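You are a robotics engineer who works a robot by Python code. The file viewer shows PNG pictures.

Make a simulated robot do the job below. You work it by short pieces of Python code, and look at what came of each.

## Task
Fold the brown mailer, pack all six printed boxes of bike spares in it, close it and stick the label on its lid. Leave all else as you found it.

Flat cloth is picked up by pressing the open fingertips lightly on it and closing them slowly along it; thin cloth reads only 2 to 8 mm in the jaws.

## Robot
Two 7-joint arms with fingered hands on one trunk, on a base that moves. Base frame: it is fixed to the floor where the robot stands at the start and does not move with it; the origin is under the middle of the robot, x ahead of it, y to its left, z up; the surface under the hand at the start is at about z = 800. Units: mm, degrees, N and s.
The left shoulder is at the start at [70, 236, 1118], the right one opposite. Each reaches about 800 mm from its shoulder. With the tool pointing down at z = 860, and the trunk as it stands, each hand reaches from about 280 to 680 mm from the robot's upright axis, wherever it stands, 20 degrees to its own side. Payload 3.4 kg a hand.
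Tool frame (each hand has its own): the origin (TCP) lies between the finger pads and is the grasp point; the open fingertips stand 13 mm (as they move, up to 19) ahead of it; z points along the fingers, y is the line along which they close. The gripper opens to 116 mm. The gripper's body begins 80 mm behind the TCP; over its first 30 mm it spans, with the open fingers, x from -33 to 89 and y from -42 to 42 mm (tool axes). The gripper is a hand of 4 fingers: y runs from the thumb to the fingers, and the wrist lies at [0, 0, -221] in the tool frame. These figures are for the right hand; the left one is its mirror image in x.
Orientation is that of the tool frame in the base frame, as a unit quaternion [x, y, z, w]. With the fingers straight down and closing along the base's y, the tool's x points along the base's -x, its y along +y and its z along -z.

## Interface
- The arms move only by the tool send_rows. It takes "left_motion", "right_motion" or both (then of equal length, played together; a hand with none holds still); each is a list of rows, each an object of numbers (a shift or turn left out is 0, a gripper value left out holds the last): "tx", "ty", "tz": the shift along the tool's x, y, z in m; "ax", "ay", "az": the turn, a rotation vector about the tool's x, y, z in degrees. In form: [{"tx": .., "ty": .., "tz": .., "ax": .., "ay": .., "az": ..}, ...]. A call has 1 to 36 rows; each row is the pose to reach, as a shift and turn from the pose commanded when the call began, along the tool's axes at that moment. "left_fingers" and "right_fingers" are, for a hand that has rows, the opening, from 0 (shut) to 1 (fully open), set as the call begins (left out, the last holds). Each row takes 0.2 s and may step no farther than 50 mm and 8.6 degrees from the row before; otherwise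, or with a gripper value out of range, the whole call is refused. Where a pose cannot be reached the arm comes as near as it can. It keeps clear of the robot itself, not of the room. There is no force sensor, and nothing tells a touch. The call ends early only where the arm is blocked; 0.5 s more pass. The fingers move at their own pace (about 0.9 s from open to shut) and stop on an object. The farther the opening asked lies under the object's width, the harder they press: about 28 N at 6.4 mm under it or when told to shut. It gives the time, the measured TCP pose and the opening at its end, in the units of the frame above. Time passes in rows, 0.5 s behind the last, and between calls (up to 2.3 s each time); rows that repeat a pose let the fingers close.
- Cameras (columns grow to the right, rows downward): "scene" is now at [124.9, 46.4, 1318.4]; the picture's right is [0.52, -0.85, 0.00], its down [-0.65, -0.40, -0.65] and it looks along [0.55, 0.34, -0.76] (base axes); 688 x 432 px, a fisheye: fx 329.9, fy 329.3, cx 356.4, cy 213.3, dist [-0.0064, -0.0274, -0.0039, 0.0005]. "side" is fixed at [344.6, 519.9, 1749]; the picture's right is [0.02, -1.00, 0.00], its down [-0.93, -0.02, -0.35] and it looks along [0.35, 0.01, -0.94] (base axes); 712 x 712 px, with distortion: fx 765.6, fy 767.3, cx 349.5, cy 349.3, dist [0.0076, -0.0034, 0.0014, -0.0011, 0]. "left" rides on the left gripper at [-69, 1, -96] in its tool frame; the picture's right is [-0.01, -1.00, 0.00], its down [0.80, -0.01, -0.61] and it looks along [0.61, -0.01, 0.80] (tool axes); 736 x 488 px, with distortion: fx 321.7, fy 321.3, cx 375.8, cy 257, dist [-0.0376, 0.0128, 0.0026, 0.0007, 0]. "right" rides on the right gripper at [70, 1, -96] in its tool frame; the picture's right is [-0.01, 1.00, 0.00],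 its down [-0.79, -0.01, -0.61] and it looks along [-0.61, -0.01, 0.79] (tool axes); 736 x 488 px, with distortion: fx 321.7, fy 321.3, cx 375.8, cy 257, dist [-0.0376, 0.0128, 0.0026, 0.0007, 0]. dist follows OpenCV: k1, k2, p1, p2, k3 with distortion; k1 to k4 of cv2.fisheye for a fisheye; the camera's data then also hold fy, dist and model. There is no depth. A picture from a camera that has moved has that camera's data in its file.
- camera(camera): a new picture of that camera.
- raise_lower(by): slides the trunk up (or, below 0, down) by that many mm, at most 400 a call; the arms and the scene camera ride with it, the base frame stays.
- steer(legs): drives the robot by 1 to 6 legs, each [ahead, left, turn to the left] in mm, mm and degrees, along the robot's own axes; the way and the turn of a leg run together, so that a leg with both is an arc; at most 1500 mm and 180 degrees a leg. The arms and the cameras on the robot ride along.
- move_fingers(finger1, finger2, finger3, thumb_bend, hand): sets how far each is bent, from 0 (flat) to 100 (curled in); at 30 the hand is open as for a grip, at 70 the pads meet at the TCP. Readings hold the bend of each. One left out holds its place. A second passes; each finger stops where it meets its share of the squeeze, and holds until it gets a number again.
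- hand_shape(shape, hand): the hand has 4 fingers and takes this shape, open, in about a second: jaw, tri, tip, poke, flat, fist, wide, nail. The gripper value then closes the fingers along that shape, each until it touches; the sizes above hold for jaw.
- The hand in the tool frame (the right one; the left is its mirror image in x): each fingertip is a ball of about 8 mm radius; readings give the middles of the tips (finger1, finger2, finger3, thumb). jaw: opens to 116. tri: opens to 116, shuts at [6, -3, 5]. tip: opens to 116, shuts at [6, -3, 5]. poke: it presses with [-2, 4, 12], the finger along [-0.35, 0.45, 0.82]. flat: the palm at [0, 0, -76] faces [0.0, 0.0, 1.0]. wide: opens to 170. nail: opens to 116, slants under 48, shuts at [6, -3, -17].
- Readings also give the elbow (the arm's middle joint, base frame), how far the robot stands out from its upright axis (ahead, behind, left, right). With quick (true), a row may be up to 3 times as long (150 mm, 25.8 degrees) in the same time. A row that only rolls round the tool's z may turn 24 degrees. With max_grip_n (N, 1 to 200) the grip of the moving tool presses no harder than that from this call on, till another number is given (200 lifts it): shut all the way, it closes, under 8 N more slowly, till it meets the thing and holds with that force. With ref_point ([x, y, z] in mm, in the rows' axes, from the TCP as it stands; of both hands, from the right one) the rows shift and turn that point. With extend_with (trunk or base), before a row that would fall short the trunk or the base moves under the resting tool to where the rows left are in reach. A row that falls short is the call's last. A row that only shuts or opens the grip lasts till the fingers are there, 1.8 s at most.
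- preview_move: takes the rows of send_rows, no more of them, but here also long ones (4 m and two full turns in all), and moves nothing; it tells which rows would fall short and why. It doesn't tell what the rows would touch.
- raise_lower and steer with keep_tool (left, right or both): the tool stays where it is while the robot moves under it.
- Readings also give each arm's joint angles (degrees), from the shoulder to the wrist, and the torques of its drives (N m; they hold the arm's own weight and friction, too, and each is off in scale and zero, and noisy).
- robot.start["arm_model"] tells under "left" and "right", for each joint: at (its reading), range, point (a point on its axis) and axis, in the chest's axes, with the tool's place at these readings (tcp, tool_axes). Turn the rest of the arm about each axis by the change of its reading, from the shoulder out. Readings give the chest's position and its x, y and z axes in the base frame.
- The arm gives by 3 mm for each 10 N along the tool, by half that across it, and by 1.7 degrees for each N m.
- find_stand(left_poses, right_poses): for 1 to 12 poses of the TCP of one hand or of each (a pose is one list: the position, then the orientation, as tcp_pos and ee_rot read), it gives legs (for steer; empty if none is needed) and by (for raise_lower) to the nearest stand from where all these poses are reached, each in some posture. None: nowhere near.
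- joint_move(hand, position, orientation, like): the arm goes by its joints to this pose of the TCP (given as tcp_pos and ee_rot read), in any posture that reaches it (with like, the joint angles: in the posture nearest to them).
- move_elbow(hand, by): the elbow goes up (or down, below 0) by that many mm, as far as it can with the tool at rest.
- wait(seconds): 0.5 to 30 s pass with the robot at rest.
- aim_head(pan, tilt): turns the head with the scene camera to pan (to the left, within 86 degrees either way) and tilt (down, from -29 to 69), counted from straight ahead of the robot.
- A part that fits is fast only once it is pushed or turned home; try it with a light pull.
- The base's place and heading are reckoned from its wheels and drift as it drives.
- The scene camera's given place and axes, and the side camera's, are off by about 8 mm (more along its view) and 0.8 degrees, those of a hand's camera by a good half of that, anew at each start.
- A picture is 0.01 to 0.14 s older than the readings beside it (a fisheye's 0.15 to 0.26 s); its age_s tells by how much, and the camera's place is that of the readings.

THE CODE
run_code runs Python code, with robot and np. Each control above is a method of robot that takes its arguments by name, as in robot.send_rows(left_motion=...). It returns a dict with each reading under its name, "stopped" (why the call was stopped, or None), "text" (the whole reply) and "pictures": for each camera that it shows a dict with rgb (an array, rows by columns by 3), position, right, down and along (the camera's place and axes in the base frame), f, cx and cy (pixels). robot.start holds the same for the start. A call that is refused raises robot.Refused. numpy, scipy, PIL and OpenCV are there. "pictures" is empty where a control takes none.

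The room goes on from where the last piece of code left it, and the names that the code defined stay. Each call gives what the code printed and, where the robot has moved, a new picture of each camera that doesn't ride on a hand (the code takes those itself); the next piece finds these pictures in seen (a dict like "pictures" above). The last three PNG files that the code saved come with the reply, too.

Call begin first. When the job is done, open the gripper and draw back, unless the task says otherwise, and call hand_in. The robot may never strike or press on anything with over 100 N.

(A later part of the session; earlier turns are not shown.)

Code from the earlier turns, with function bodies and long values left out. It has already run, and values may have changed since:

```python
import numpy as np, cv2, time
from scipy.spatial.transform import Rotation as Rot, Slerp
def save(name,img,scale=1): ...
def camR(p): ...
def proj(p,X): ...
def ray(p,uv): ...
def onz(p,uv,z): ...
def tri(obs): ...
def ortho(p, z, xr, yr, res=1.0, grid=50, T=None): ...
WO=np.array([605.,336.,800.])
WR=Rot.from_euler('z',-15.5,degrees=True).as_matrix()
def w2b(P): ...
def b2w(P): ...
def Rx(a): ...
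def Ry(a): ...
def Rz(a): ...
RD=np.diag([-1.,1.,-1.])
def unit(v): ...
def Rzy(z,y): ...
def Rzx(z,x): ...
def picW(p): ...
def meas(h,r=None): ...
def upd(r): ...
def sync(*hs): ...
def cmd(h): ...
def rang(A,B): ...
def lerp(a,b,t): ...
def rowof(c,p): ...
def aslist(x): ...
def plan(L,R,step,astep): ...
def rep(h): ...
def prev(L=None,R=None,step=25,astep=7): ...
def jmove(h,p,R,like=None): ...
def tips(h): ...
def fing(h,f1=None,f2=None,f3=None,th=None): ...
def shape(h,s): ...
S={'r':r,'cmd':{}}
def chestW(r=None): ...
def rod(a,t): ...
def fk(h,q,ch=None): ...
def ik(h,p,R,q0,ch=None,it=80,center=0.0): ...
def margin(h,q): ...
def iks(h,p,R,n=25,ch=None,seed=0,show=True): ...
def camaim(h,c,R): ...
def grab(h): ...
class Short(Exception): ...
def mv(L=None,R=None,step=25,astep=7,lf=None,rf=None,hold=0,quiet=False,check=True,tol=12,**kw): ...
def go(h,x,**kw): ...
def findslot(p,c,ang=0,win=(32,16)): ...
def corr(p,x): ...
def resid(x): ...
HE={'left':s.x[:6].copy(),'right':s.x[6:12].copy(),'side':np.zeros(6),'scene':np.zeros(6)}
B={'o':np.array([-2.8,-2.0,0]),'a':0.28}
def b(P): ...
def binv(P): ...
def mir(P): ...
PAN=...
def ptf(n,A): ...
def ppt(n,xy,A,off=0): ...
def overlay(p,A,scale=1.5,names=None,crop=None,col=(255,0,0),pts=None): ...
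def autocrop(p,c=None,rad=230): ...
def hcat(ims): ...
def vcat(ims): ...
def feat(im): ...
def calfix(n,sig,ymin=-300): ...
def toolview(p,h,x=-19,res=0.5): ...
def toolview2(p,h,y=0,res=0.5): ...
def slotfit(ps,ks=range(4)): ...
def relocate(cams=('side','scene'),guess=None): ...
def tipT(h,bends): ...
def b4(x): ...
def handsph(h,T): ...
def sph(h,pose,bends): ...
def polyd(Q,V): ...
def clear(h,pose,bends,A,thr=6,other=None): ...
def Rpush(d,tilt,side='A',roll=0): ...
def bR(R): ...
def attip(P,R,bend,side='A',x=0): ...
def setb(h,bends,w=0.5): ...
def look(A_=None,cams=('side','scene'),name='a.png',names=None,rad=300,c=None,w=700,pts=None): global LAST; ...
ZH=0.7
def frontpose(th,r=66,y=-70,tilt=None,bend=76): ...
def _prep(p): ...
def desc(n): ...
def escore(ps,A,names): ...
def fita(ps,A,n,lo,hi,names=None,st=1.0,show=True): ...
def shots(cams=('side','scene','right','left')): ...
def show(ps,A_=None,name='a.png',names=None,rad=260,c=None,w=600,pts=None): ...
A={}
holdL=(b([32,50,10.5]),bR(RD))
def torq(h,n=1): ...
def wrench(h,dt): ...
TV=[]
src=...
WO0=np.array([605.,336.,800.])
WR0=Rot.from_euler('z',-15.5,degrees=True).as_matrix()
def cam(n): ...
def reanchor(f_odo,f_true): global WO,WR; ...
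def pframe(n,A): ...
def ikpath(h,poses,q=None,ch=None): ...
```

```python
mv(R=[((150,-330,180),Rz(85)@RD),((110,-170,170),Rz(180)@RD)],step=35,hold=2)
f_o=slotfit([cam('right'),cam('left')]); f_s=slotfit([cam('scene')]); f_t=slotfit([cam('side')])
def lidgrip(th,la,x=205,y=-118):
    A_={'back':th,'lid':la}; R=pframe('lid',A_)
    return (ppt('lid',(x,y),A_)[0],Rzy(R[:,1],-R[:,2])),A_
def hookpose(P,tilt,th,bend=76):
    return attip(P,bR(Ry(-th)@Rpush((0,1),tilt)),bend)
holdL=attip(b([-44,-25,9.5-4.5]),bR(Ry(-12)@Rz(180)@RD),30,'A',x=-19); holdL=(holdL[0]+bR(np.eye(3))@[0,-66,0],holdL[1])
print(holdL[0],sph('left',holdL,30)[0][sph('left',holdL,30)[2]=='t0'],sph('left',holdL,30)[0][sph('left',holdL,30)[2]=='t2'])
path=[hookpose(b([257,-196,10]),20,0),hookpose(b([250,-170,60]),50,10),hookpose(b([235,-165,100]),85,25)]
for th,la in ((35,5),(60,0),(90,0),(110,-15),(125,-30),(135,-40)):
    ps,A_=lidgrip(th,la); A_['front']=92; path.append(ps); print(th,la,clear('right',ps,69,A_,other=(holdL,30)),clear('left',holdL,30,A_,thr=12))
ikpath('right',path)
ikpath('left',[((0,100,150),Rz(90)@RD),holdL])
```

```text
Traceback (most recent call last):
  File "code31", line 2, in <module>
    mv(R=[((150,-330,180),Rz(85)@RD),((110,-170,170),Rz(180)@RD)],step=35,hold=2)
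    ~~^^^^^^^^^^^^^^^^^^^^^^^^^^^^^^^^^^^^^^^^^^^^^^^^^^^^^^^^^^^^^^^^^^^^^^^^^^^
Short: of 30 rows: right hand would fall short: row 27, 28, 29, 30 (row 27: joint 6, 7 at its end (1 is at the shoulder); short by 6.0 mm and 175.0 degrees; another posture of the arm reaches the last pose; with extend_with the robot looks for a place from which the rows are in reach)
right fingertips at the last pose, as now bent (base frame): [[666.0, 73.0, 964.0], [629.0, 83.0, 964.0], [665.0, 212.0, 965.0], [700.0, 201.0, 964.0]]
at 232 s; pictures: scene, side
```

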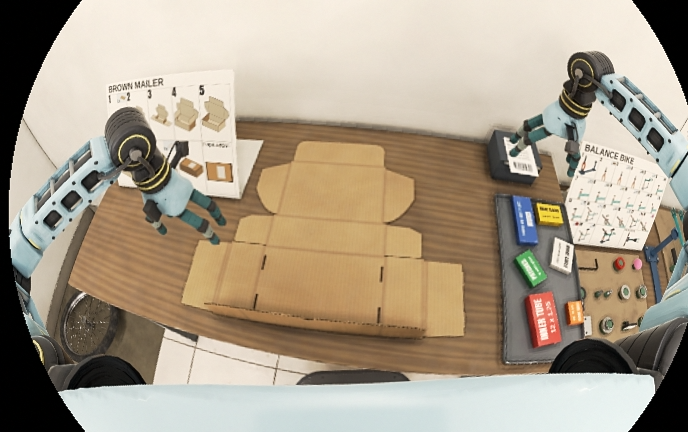

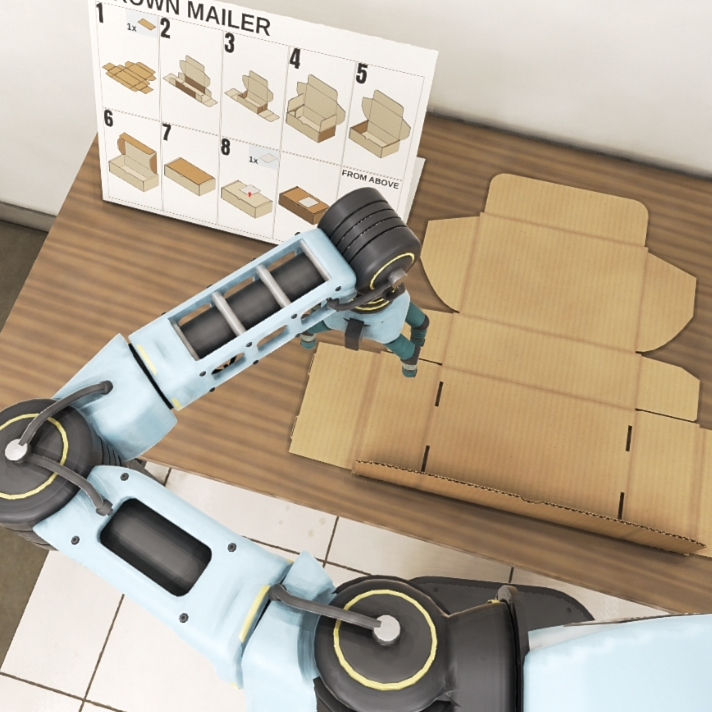

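```python
s4=open('lib4.py').read()
s4=s4.replace("[rowof(S['cmd'][h],out[h][i]) for i in idx]","rows(S['cmd'][h],[out[h][i] for i in idx])").replace("[rowof(S['cmd'][h],p) for p in out[h][s:s+36]]","rows(S['cmd'][h],out[h][s:s+36])")
s4+='''
def rows(c,ps):
    o=[]; pv=np.zeros(3)
    for p in ps:
        r=rowof(c,p); v=np.array([r['ax'],r['ay'],r['az']]); n=np.linalg.norm(v)
        if n>90:
            w=v-360*v/n
            if np.linalg.norm(w-pv)<np.linalg.norm(v-pv): v=w
        r['ax'],r['ay'],r['az']=map(float,v); pv=v; o.append(r)
    return o
def prev(L=None,R=None):
    out=plan(L,R,30,8); n=len(next(iter(out.values()))); idx=np.unique(np.linspace(0,n-1,min(n,36)).round().astype(int))
    x=robot.preview_move(**{h+'_motion':rows(S['cmd'][h],[out[h][i] for i in idx]) for h in out})
    print('ok' if 'every row is in reach' in x else 'of %d: '%len(idx)+x['text'].split('fingertips at')[0][:500])
'''
open('lib4.py','w').write(s4); exec(s4)
mv(R=((150,-330,180),Rz(85)@RD),step=35,quiet=True); mv(R=((110,-170,170),Rz(180)@RD),step=35,hold=2)
f_o=slotfit([cam('right'),cam('left')]); f_s=slotfit([cam('scene')]); f_t=slotfit([cam('side')])
def lidgrip(th,la,x=205,y=-118):
    A_={'back':th,'lid':la}; R=pframe('lid',A_)
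    return (ppt('lid',(x,y),A_)[0],Rzy(R[:,1],-R[:,2])),A_
def hookpose(P,tilt,th,bend=76):
    return attip(P,bR(Ry(-th)@Rpush((0,1),tilt)),bend)
def holdpose(P,R,bend=30,press=4.0,h='left'):
    T=tipT(h,b4(bend))@R.T; lo=T[T[:,2]<T[:,2].min()+0.5].mean(0)
    return (np.array([P[0],P[1],9.6-press])-lo,R)
holdL=holdpose(b([-44,-25,0]),bR(Ry(-12)@Rz(180)@RD)); print(holdL[0])
path=[hookpose(b([257,-196,10]),20,0),hookpose(b([250,-170,60]),50,10),hookpose(b([235,-165,100]),85,25)]
for th,la in ((35,5),(60,0),(90,0),(110,-15),(125,-30),(135,-40)):
    ps,A_=lidgrip(th,la); A_['front']=92; path.append(ps); print(th,la,clear('right',ps,69,A_,other=(holdL,30)),clear('left',holdL,30,A_,thr=12))
ikpath('right',path)
ikpath('left',[((0,100,150),Rz(90)@RD),holdL])
```

```text
right pos [ 109.  -171.2  168.4] err [-1.  -1.2 -1.6] rot err [-0.1  0.2  0.1] open 116.0 bend [30.0, 30.0, 29.0, 30.0] q [89, 36, -96, 106, -93, 84, -8]
slots 3 o [-21.68 -43.35] a 3.50 rms 0.45
slots 4 o [-23.02 -42.68] a 3.22 rms 0.75
slots 3 o [-21.83 -43.72] a 3.28 rms 0.40
[-47.74 -70.67  14.44]
35 5 ['lid:t3 0', 'dR:t3 1'] ['floor:t0 -5', 'front:p0 8', 'table:t0 -2']
60 0 ['lid:t1 0', 'dR:t1 1'] ['floor:t0 -5', 'front:p0 8', 'table:t0 -2']
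90 0 ['lid:t1 0', 'dR:t2 1'] ['floor:t0 -5', 'front:p0 8', 'table:t0 -2']
110 -15 ['lid:t0 0', 'dR:t0 1'] ['floor:t0 -5', 'front:p0 8', 'table:t0 -2']
125 -30 ['lid:t2 0', 'dR:t2 1'] ['floor:t0 -5', 'front:p0 8', 'table:t0 -2']
135 -40 ['lid:t1 0', 'dR:t1 1'] ['floor:t0 -5', 'front:p0 8', 'table:t0 -2']
   q [66, 33, -90, 60, -83, 58, -62] m 56 err 0.0 0.0 elbow [  20. -461.  331.] wrist [ 251. -299.  216.]
   q [49, 44, -68, 70, -63, 48, -90] m 67 err 0.0 0.0 elbow [ -24. -515.  298.] wrist [ 224. -368.  199.]
   q [35, 30, -41, 47, -42, 75, -136] m 36 err 0.0 0.0 elbow [ -43. -468.  243.] wrist [ 229. -413.  117.]
   q [22, 22, -26, 55, -54, 76, -151] m 21 err 0.0 0.0 elbow [ -88. -446.  202.] wrist [ 179. -371.   75.]
   q [8, 19, -11, 77, -68, 77, -159] m 13 err 0.0 0.0 elbow [-144. -452.  178.] wrist [ 142. -374.  108.]
   q [-7, 5, 6, 95, -85, 88, -171] m 1 err 0.0 10.0 elbow [-222. -406.  158.] wrist [  80. -378.  124.]
   q [-12, 1, 8, 100, -87, 90, -171] m 1 err 0.0 16.0 elbow [-252. -397.  159.] wrist [  49. -379.  119.]
   q [-16, 0, 8, 101, -87, 90, -171] m 1 err 0.0 18.3 elbow [-269. -396.  161.] wrist [  31. -381.  110.]
   q [-18, 0, 8, 101, -88, 91, -171] m 1 err 0.0 20.2 elbow [-277. -396.  163.] wrist [  21. -381.  101.]
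   q [66, 58, -76, 124, -104, 92, 53] m 20 err 0.0 0.0 elbow [-205.  326.  370.] wrist [  0. 100. 371.]
   q [34, 28, -82, 120, -154, 93, 167] m 5 err 0.0 0.0 elbow [-193.  214.  225.] wrist [-94. -74. 231.]
at 240 s; pictures: scene, side
```

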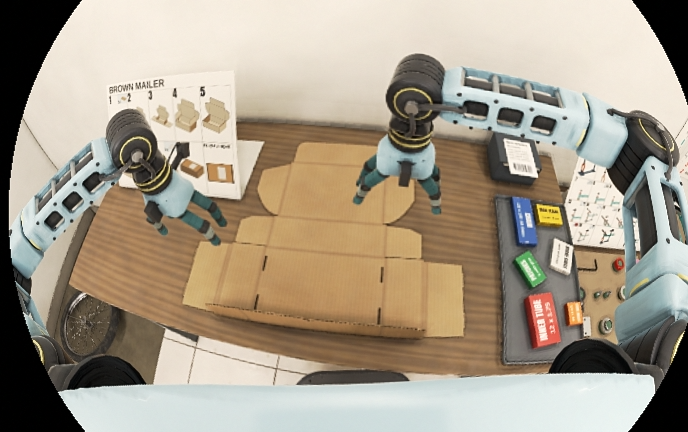

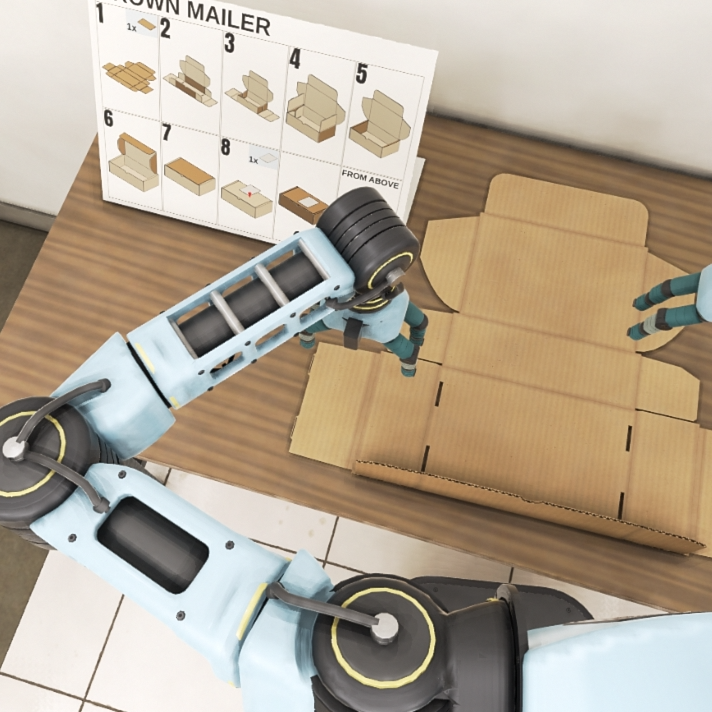

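```python
B['o'],B['a']=np.array([-22.0,-43.3,0]),3.35
holdL=holdpose(b([-44,-15,0]),bR(Ry(-12)@Rz(180)@RD))
pr=hookpose(b([200,-215,170]),20,0)
q,e,a,_=ik('right',pr[0],pr[1],[70,40,-90,80,97,-70,118]); print(q,e,a)
jmove('right',*pr,like=q)
mv(L=((-20,60,160),Rz(90)@RD),lf=1,step=35)
prev(L=[(holdL[0]+[0,0,110],holdL[1]),holdL])
path=[hookpose(b([257,-196,10]),20,0),hookpose(b([250,-170,60]),50,10),hookpose(b([235,-165,100]),85,25)]+[lidgrip(th,la)[0] for th,la in ((50,0),(90,0),(110,-15),(125,-30),(135,-40))]
prev(R=path)
```

```text
[ 79.07  54.73 -85.57  96.95  96.53 -71.19 137.51] 8.715850461309687e-06 3.8021312645591246e-06
right pos [ 190.6 -246.8  168.4] err [ 0.4 -0.2  0.2] rot err [ 0.2 -0.1  0.2] open 116.0 bend [30.0, 30.0, 29.0, 30.0] q [75, 55, -81, 97, 94, -73, 137]
left pos [-21.1  61.3 158. ] err [-1.1  1.3 -2. ] rot err [ 0.2 -0.3 -0. ] open 115.0 bend [30.0, 30.0, 29.0, 30.0] q [58, 52, -68, 130, -108, 99, 61]
ok
ok
at 247 s; pictures: scene, side
```

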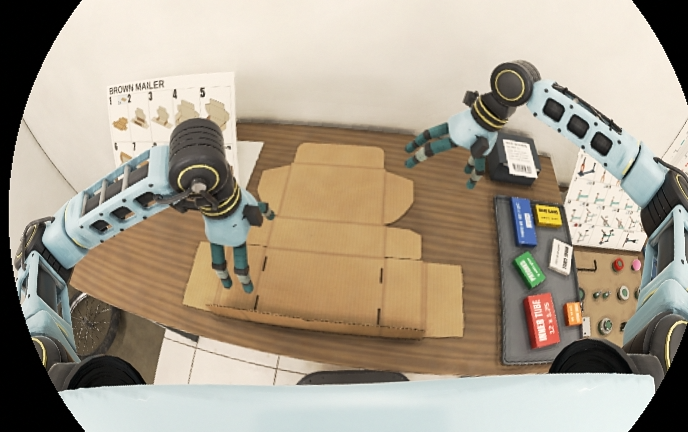

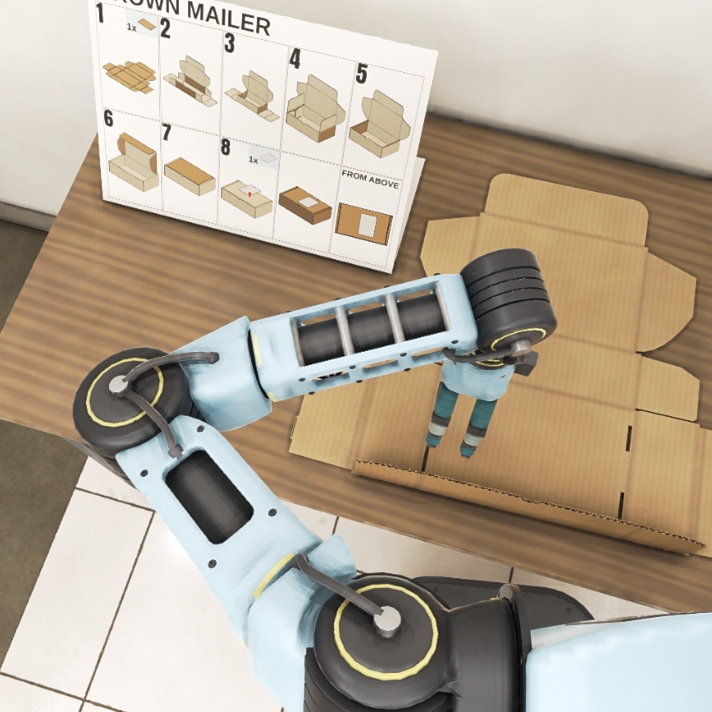

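```python
mv(L=(holdL[0]+[0,0,110],holdL[1]),step=30,quiet=True); sync('left')
mv(L=(holdL[0]+[0,0,15],holdL[1]),step=25,quiet=True); t0=torq('left'); mv(L=holdL,step=5,hold=1); print(wrench('left',torq('left')-t0))
def hook(h,bend=76):
    setb(h,(30,0),0.2); fing(h,bend,bend,None,None); upd(robot.wait(seconds=0.8))
    if abs(S['r'][h+'_bend'][0]-bend)>2: upd(robot.wait(seconds=1.0))
    print(S['r'][h+'_bend'],S['r'][h+'_fingertips'])
hook('right')
mv(R=hookpose(b([257,-202,40]),20,0),step=30,hold=1); sync('right')
mv(R=hookpose(b([257,-202,16]),20,0),step=10,hold=1); t0=torq('right')
for z in (13,11,10,9,8,7):
    mv(R=hookpose(b([257,-202,z]),20,0),quiet=True,hold=1)
    print(z,np.round(meas('right')[0]-cmd('right')[0],1),binv(tips('right')[:2])[:,1:].ravel(),S['r']['right_bend'],wrench('right',torq('right')-t0))
save('a.png',overlay(cam('right'),A,1.6,names=['dR','lid']))
```

```text
left pos [-48.  -59.   17.7] err [-0.5  0.9  3.3] rot err [ 0.   0.1 -0.3] open 115.4 bend [30.0, 30.0, 29.0, 30.0] q [37, 31, -84, 122, -152, 92, 168]
[ 0.2  -0.14 -6.45]
Traceback (most recent call last):
  File "code34", line 8, in <module>
    hook('right')
    ~~~~^^^^^^^^^
  File "code34", line 5, in hook
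    setb(h,(30,0),0.2); fing(h,bend,bend,None,None); upd(robot.wait(seconds=0.8))
    ~~~~^^^^^^^^^^^^^^
Refused: 0.2 is not a number from 0.5 to 30
at 254 s; pictures: scene, side
```

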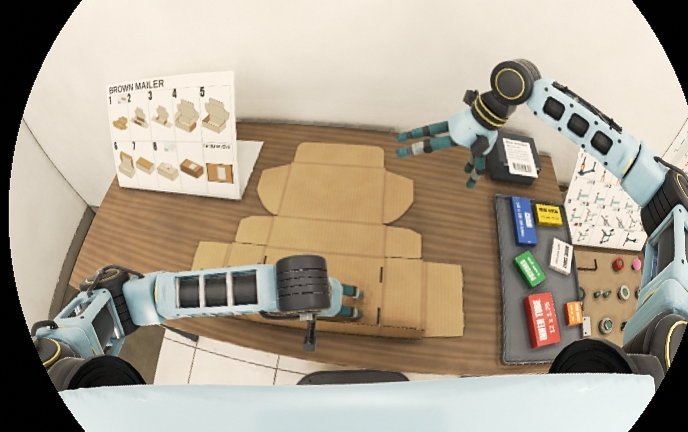

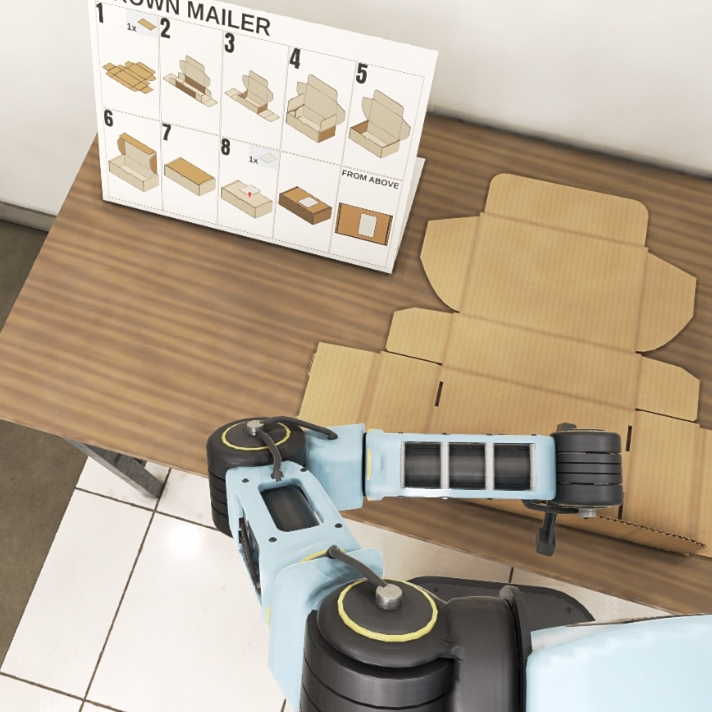

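```python
def hook(h,bend=76):
    setb(h,(30,0),0.5); fing(h,bend,bend,None,None); upd(robot.wait(seconds=0.8))
    if abs(S['r'][h+'_bend'][0]-bend)>2: upd(robot.wait(seconds=1.0))
    print(S['r'][h+'_bend'],S['r'][h+'_fingertips'])
hook('right')
mv(R=hookpose(b([257,-202,40]),20,0),step=30,hold=1); sync('right')
mv(R=hookpose(b([257,-202,16]),20,0),step=10,hold=1); t0=torq('right')
for z in (13,11,10,9,8,7):
    mv(R=hookpose(b([257,-202,z]),20,0),quiet=True,hold=1)
    print(z,np.round(meas('right')[0]-cmd('right')[0],1),binv(tips('right')[:2])[:,1:].ravel(),S['r']['right_bend'],wrench('right',torq('right')-t0))
save('a.png',overlay(cam('right'),A,1.6,names=['dR','lid']))
```

```text
[75.0, 75.0, 0.0, 0.0] [[19.4, -1.2, -1.4], [-18.9, -0.7, -0.4], [-19.1, -92.2, -11.1], [18.5, -91.3, -11.2]]
right pos [ 245.5 -230.    38.2] err [-0.9  0.4 -0. ] rot err [ 0.1  0.1 -0.1] open 75.9 bend [76.0, 76.0, 0.0, 0.0] q [66, 38, -84, 67, 93, -62, 122]
right pos [ 247.  -229.7   14.6] err [0.6 0.7 0.4] rot err [ 0.1 -0.1  0. ] open 75.9 bend [76.0, 76.0, 0.0, 0.0] q [64, 35, -84, 63, 93, -60, 119]
13 [ 1.2 -0.8  1. ] [-202.57   15.15 -202.95   14.  ] [76.0, 76.0, 0.0, 0.0] [ 0.2   0.28 -0.27]
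11 [ 0.3 -0.1  1.3] [-201.84   13.45 -202.21   12.3 ] [76.0, 76.0, 0.0, 0.0] [ 0.22  0.29 -0.35]
10 [-0.1  0.5  0.5] [-201.2    11.65 -201.57   10.5 ] [76.0, 76.0, 0.0, 0.0] [ 0.16  0.15 -0.52]
9 [ 1.5 -0.1  1.7] [-201.88   11.85 -202.26   10.7 ] [76.0, 76.0, 0.0, 0.0] [-0.35 -0.    0.32]
8 [1.3 0.1 0.6] [-201.73    9.75 -202.1     8.6 ] [76.0, 76.0, 0.0, 0.0] [-0.1  -0.43  0.31]
7 [ 2.5 -0.2 -0.7] [-202.08    7.45 -202.47    6.93] [76.0, 76.0, 0.0, 0.0] [-0.14  0.14 -0.27]
at 264 s; pictures: scene, side, a.png
```

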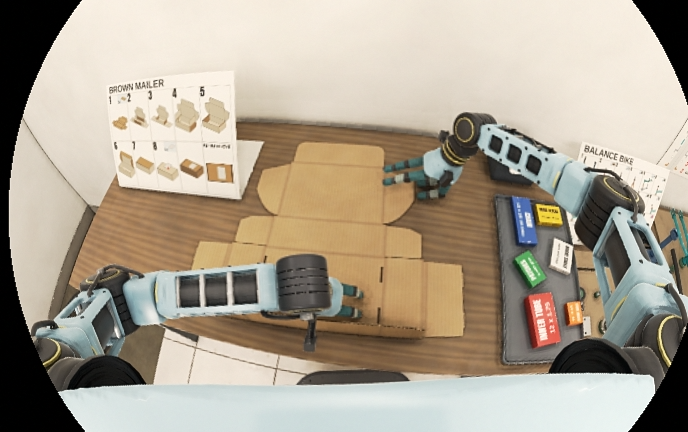

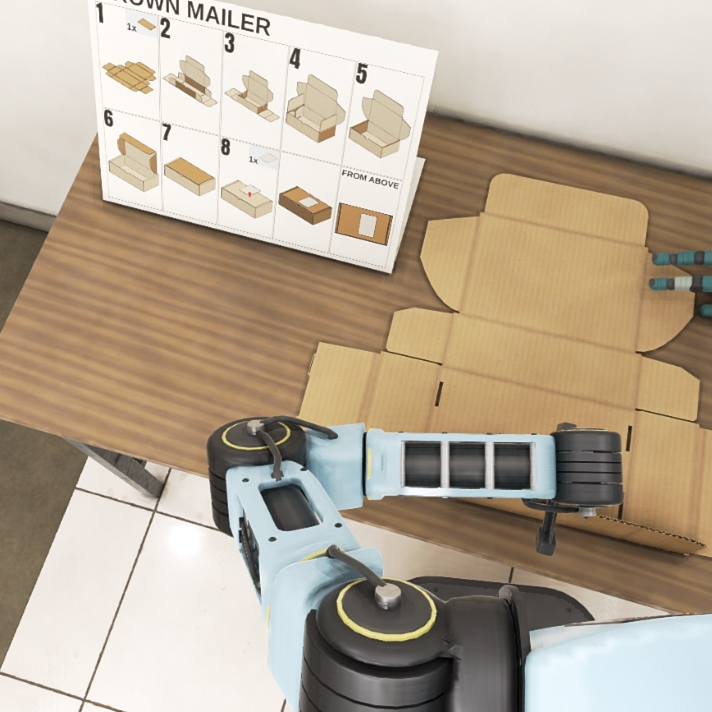

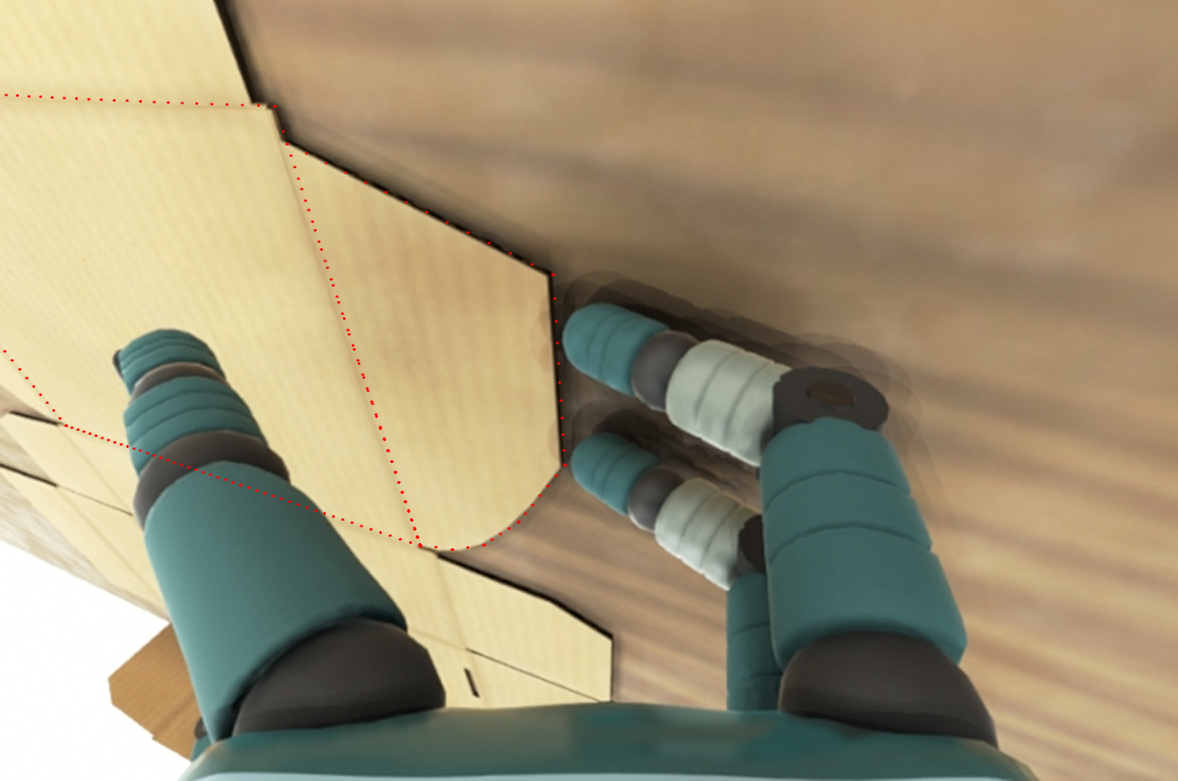

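```python
for z in (6,5,4,3):
    mv(R=hookpose(b([257,-202,z]),20,0),quiet=True,hold=1); F=wrench('right',torq('right')-t0)
    print(z,np.round(meas('right')[0]-cmd('right')[0],1),binv(tips('right')[:2])[:,1:].ravel(),S['r']['right_bend'],F)
    if F[2]<-2.5: break
zc=z
ims=[cam('right')['rgb'][150:400,200:580]]
for y in (-195,-190,-185,-180,-174):
    mv(R=hookpose(b([257,y,zc]),20,0),quiet=True,step=3,hold=1); F=wrench('right',torq('right')-t0)
    print(y,np.round(meas('right')[0]-cmd('right')[0],1),binv(tips('right')[:2])[:,1:].ravel(),S['r']['right_bend'],F)
    ims.append(overlay(cam('right'),A,1,names=['dR','lid'])[150:400,200:580])
    if F[1]>8: break
while len(ims)<6: ims.append(ims[0]*0)
save('a.png',vcat([hcat(ims[:3]),hcat(ims[3:])]),1.3)
```

```text
6 [0.4 0.1 1.3] [-201.61    8.48 -201.99    7.89] [76.0, 76.0, 0.0, 0.0] [-0.78 -0.66 -0.77]
5 [0.3 0.  2.6] [-201.73    8.78 -202.11    8.19] [76.0, 76.0, 0.0, 0.0] [-0.18 -0.38 -4.84]
-195 [ 1.4 -1.9  2.7] [-196.71    8.88 -197.09    8.29] [76.0, 76.0, 0.0, 0.0] [-0.95  1.39 -3.89]
-190 [ 2.9 -2.1  2.9] [-191.8     8.84 -189.53    9.43] [76.0, 77.0, 0.0, 0.0] [-1.36  2.9  -1.88]
-185 [ 2.  -1.9  2.8] [-185.31    8.24 -184.28    9.32] [77.0, 77.0, 0.0, 0.0] [-2.05  4.2  -3.02]
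-180 [ 0.5 -2.2  3. ] [-182.24    8.35 -179.46    9.53] [76.0, 77.0, 0.0, 0.0] [-1.41  3.75 -3.5 ]
-174 [ 1.  -1.   1.8] [-170.75    9.32 -171.06    8.81] [77.0, 77.0, 0.0, 0.0] [-2.86  4.6  -3.34]
at 273 s; pictures: scene, side, a.png
```

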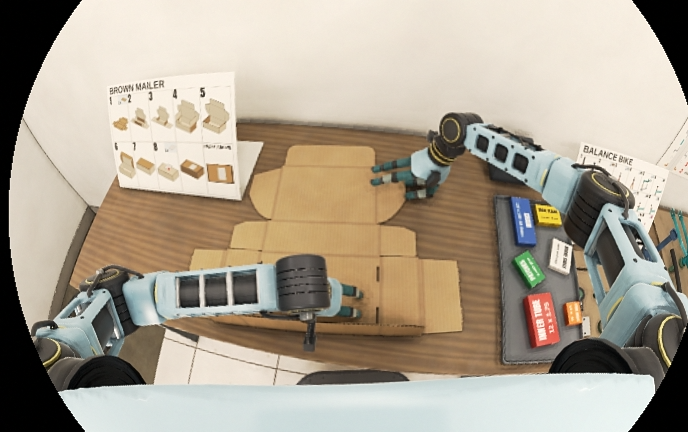

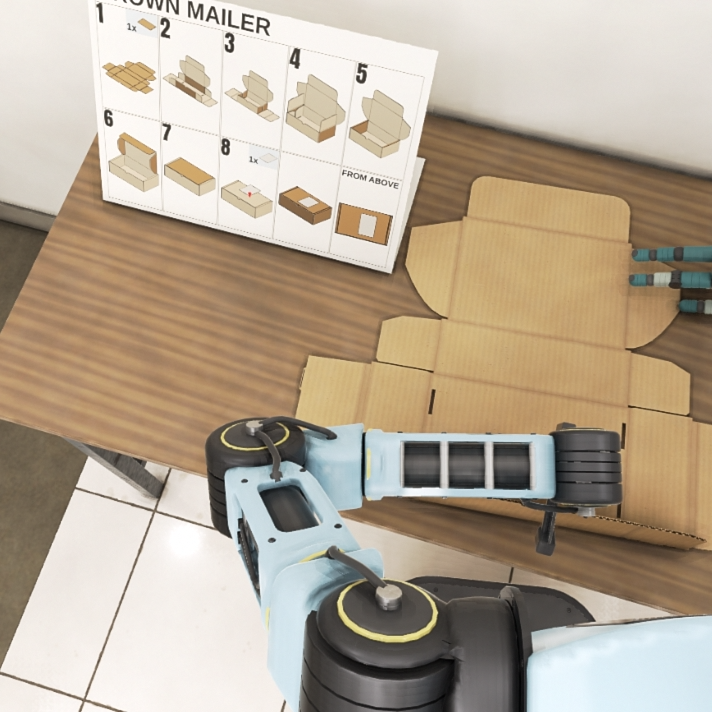

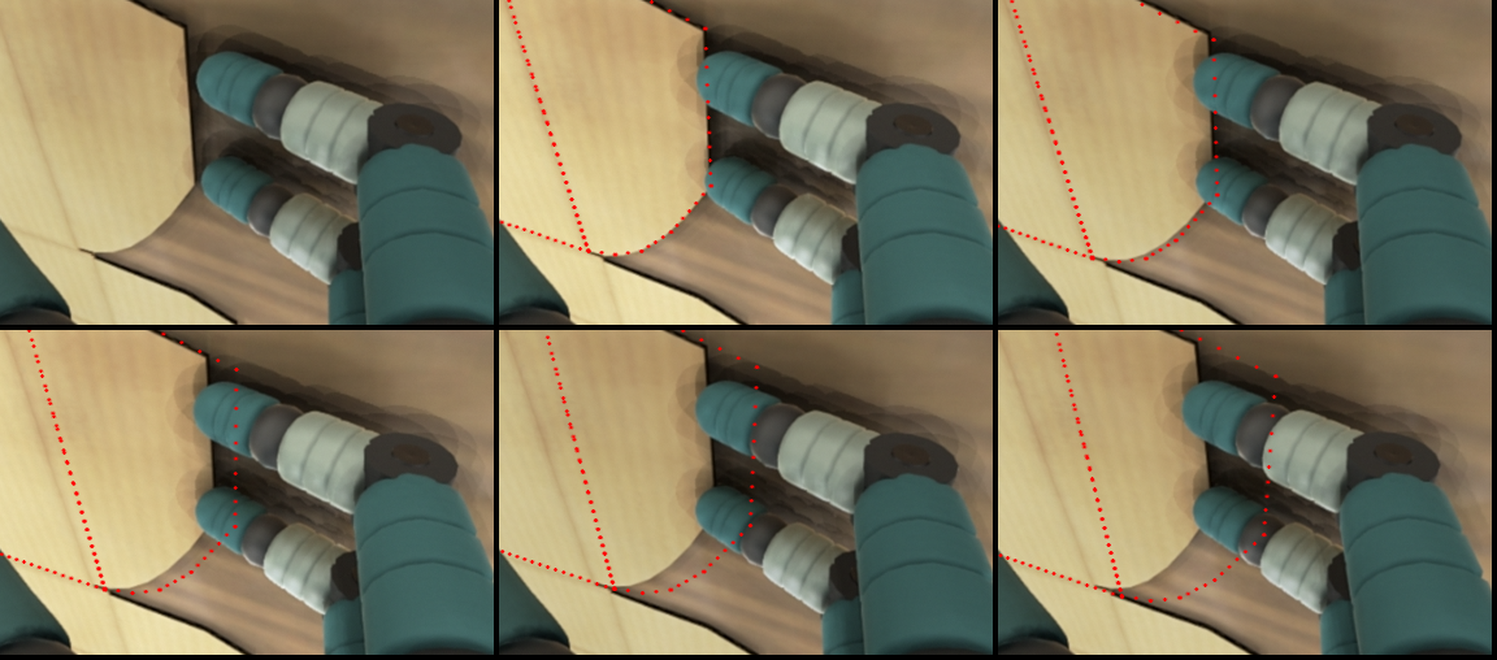

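```python
ims=[]
for y,z in ((-173.5,9),(-173,13),(-172.5,18)):
    mv(R=hookpose(b([257,y,z]),20,0),quiet=True,step=2,hold=1); F=wrench('right',torq('right')-t0)
    print(y,np.round(meas('right')[0]-cmd('right')[0],1),binv(tips('right')[:2])[:,1:].ravel(),S['r']['right_bend'],F)
    ims.append(cam('right')['rgb'][100:400,200:580])
save('a.png',hcat(ims),1.3)
```

```text
-173.5 [0.5 0.5 0.5] [-172.12   10.44 -172.59   10.43] [76.0, 76.0, 0.0, 0.0] [-0.2   0.22  0.49]
-173 [1.4 0.5 1.4] [-171.7    15.35 -172.78   15.34] [76.0, 76.0, 0.0, 0.0] [-0.55 -0.58  2.23]
-172.5 [ 1.1 -0.3  1.1] [-171.99   20.01 -173.01   20.08] [76.0, 76.0, 0.0, 0.0] [-0.3  -0.13  1.32]
at 276 s; pictures: scene, side, a.png
```

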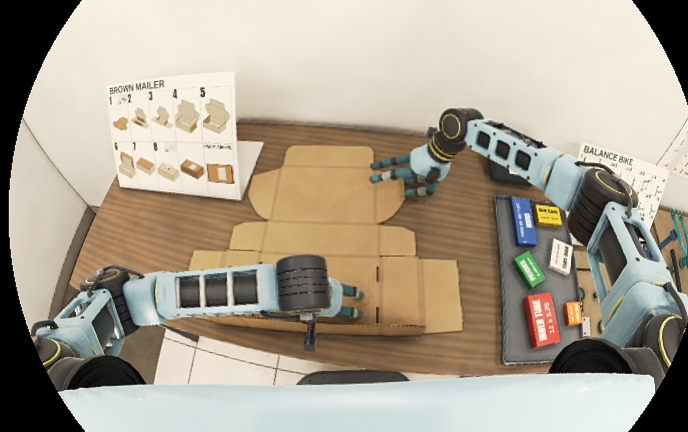

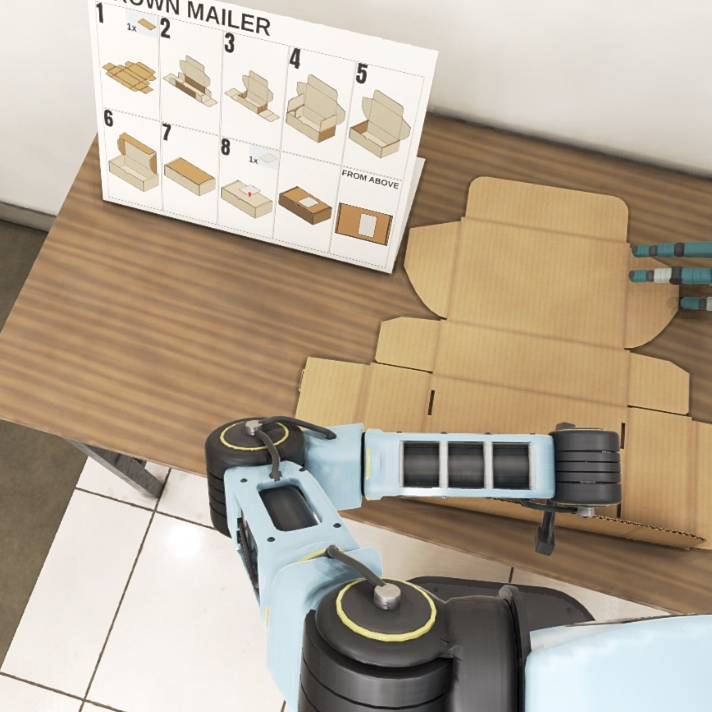

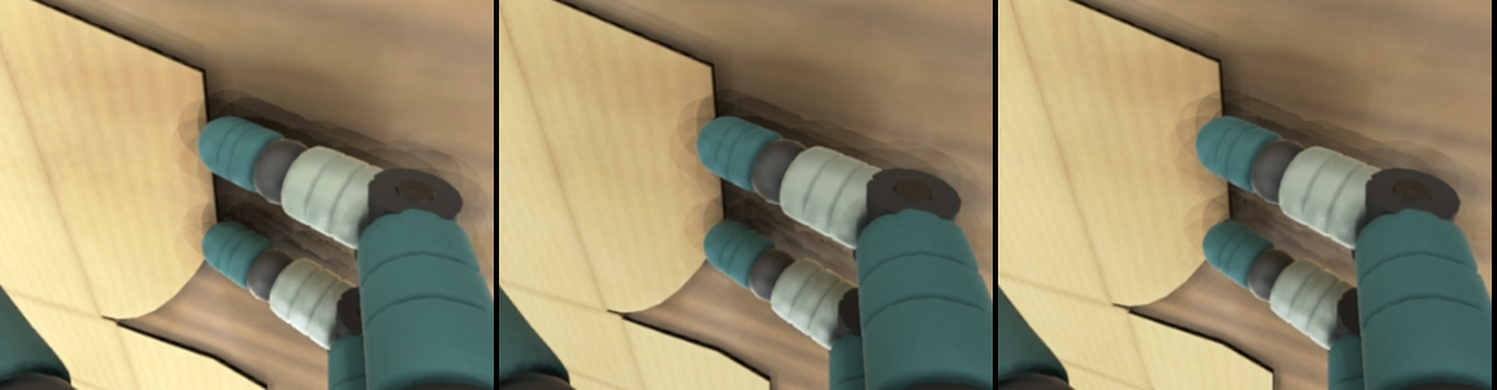

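```python
mv(R=hookpose(b([240,-230,110]),30,0),step=20,quiet=True)
mv(L=(cmd('left')[0]+[0,0,120],None),step=20,quiet=True); sync()
mv(L=((-60,-20,170),Rz(95)@RD),step=30,lf=0.5)
ps=relocate(('side','scene','left'),guess=(-22,-40,7))
fita(ps,A,'front',60,130,['front','eFL','eFR'])
show(ps+[cam('right')],w=560,rad=330,c=b([100,0,0]))
```

```text
left pos [-59.6 -19.  170. ] err [ 0.4  1.  -0. ] rot err [-0.1  0.1 -0.2] open 58.1 bend [50.0, 50.0, 50.0, 50.0] q [63, 38, -75, 135, -107, 103, 85]
slots 6 o [-29.48 -38.65] a 7.26 rms 0.74
slots 6 o [-29.38 -38.63] a 7.24 rms 0.73
front [(93.0, 24.2), (79.0, 20.9), (101.0, 12.3)]
at 283 s; pictures: scene, side, a.png
```

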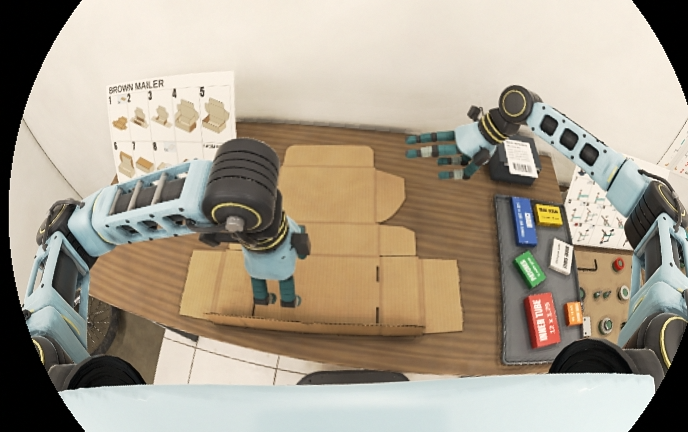

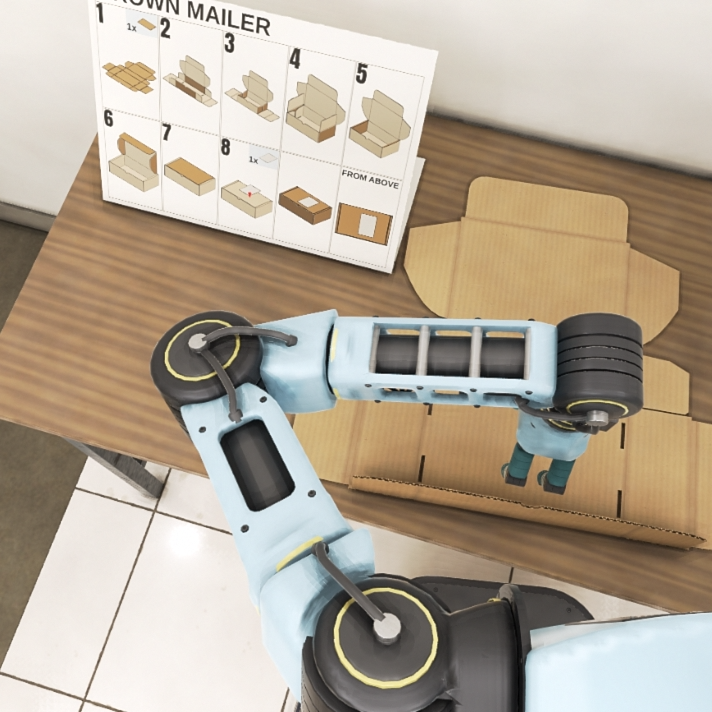

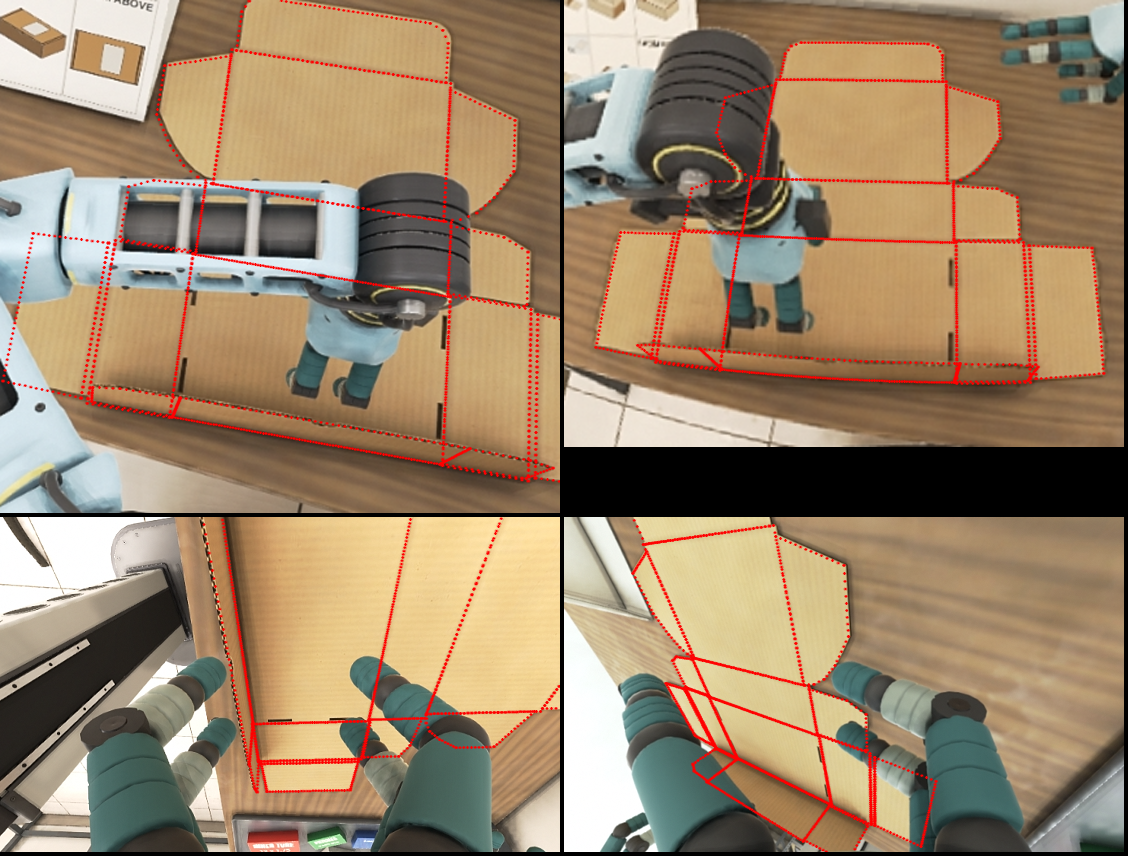

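```python
def fgrip(z=22,y=-30): return (b([-81.5+z*np.tan(np.radians(A['front']-90))*0.8,y,z]),bR(Rz(90)@RD))
g=fgrip()
mv(L=[(g[0]+[0,0,85],g[1])],step=25,quiet=True,lf=0.3,hold=1); sync('left')
mv(L=[(g[0]+[0,0,85],g[1]),g],step=15)
mv(L=g,lf=0,hold=3,max_grip_n=200)
B['o'],B['a']=np.array([-32,-42,0.]),2.0
mv(L=fgrip(),step=4,astep=1.5)
ps=relocate(('side','scene','left'))
fita(ps,A,'front',60,130,['front','eFL','eFR'])
show(ps+[cam('right')],w=500,rad=330,c=b([100,0,0]))
```

```text
left pos [-106.   -77.4   22.9] err [-0.4  1.1  0.9] rot err [ 0.1 -0.3  0.2] open 35.1 bend [58.0, 58.0, 58.0, 58.0] q [51, 29, -97, 124, -133, 89, 94]
left pos [-106.1  -77.8   22.9] err [-0.5  0.8  0.9] rot err [-0.2 -0.1  0.1] open 1.0 bend [71.0, 71.0, 71.0, 73.0] q [51, 29, -97, 124, -133, 89, 94]
left pos [-111.   -72.3   24. ] err [0.5 2.5 2. ] rot err [ 0.1 -0.1  0.6] open 1.0 bend [71.0, 71.0, 71.0, 73.0] q [51, 29, -98, 126, -133, 89, 90]
slots 2 o [-32.16 -38.99] a 3.70 rms 1.08
slots 2 o [-32.16 -38.99] a 3.70 rms 1.07
front [(91.0, 24.4), (81.0, 21.8), (69.0, 6.7)]
at 290 s; pictures: scene, side, a.png
```

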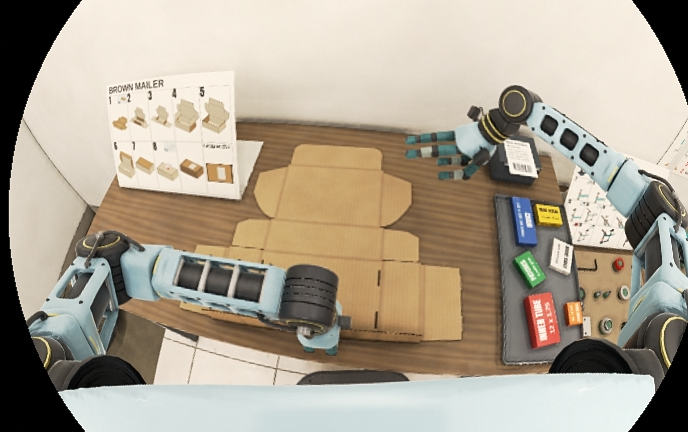

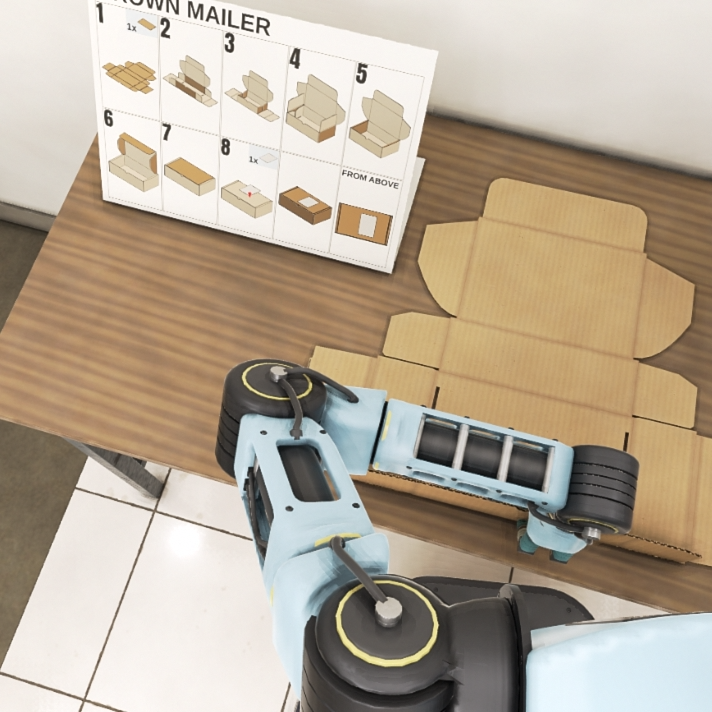

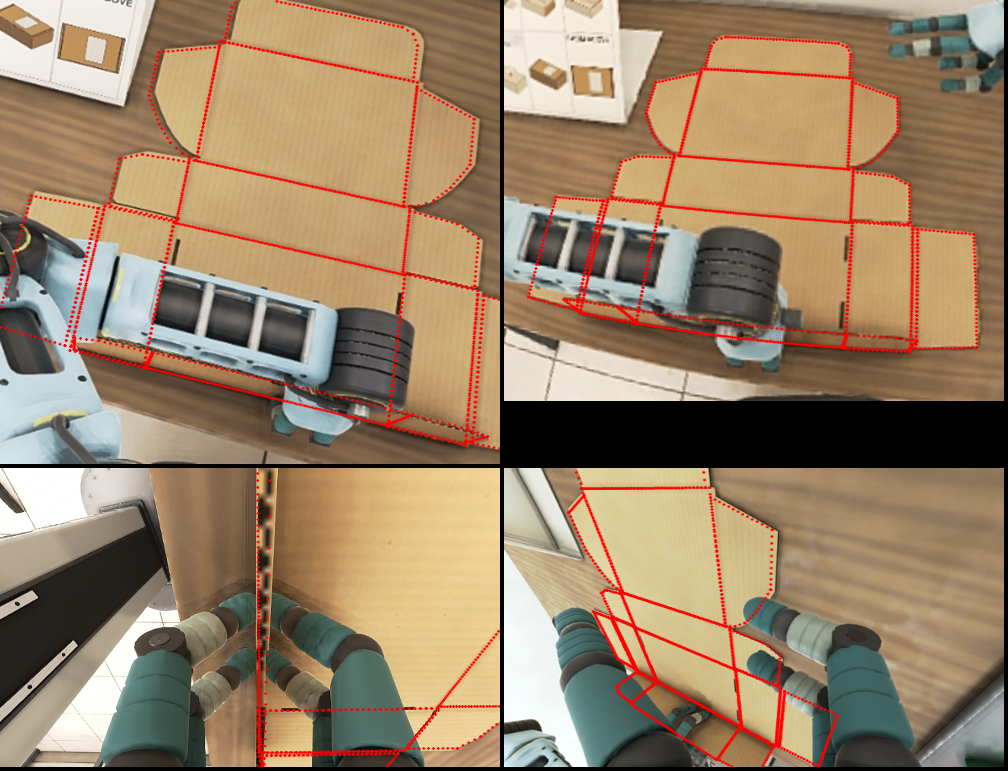

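```python
src='''
def ptf(n,A):
    par,hg,_=PAN[n]
    if par is None:
        R=Ry(A.get('pitch',0))@Rx(A.get('roll',0)); o=np.array([A.get('px',-81.5),A.get('py',0),ZH])
        return R,o-R@o+[A.get('dx',0),0,A.get('dz',0)]
    R,t=ptf(par,A); o=np.array([hg[0][0],hg[0][1],ZH]); d=np.array([hg[1][0],hg[1][1],0.])
    Ri=rod(np.cross(d,[0,0,1.]),np.radians(A.get(n,0)))
    return R@Ri,t+R@(o-Ri@o)
def fitall(ps,A,keys,names=None,rng=4,rounds=2,show=True):
    names=names or list(PAN)
    def get(k): return B['o'][0] if k=='X' else B['o'][1] if k=='Y' else B['a'] if k=='yaw' else A.get(k,0)
    def put(k,v):
        if k=='X': B['o'][0]=v
        elif k=='Y': B['o'][1]=v
        elif k=='yaw': B['a']=v
        else: A[k]=v
    B['o']=np.array(B['o'],float)
    for r in range(rounds):
        for k in keys:
            sc=(0.3 if k in('yaw','pitch','roll') else 1)*rng/(1+r); v0=get(k); vs=v0+np.linspace(-sc,sc,9); s=[]
            nm=[n for n in desc(k) if n in names] if k in PAN else names
            for v in vs: put(k,v); s.append(escore(ps,A,nm))
            put(k,float(vs[int(np.argmax(s))]))
    if show: print({k:round(float(get(k)),1) for k in keys})
'''
open('lib9.py','w').write(src); exec(src)
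ps=shots(); B['o'],B['a']=np.array([-32,-40,0.]),2.7
fitall(ps,A,['X','Y','yaw'],rounds=3); 
G0=cmd('left'); gb=binv(G0[0]); print(gb)
def liftpose(dz,dx,ph): return (b(np.array([-81.5+dx,gb[1],ZH+dz])+Ry(ph)@(gb-[-81.5,gb[1],ZH])), bR(Ry(ph))@Rz(-B['a'])@G0[1])
mv(L=[liftpose(40,1,13),liftpose(110,10,22),liftpose(185,32,31)],step=12,hold=2)
A.update(pitch=31.5,dx=32,dz=185,back=6.5,lid=7,tuck=3.4)
ps=shots(); fitall(ps,A,['dx','pitch','back','lid','tuck','dR','Y','yaw'],rounds=3)
show(ps,w=560,rad=330,c=b([100,0,50])); print(ppt('lid',[(186,-118),(224,-118),(319,0)],A),ppt('tuck',[(389,0)],A))
```

```text
{'X': -30.0, 'Y': -39.5, 'yaw': 3.0}
[-83.22 -30.98  22.  ]
left pos [-69.8 -71.3 206.3] err [-1.4  1.2  1.5] rot err [ 0.  -0.3  0.2] open 1.8 bend [71.0, 71.0, 71.0, 74.0] q [78, 23, -84, 108, -70, 102, 78]
{'dx': 30.5, 'pitch': 29.7, 'back': 6.5, 'lid': 7.0, 'tuck': -2.3, 'dR': -1.3, 'Y': -39.2, 'yaw': 2.2}
[[ 162.19 -149.71   66.76]
 [ 198.66 -148.27   56.16]
 [ 285.18  -26.78   29.66]] [[351.53 -24.18   7.48]]
at 294 s; pictures: scene, side, a.png
```

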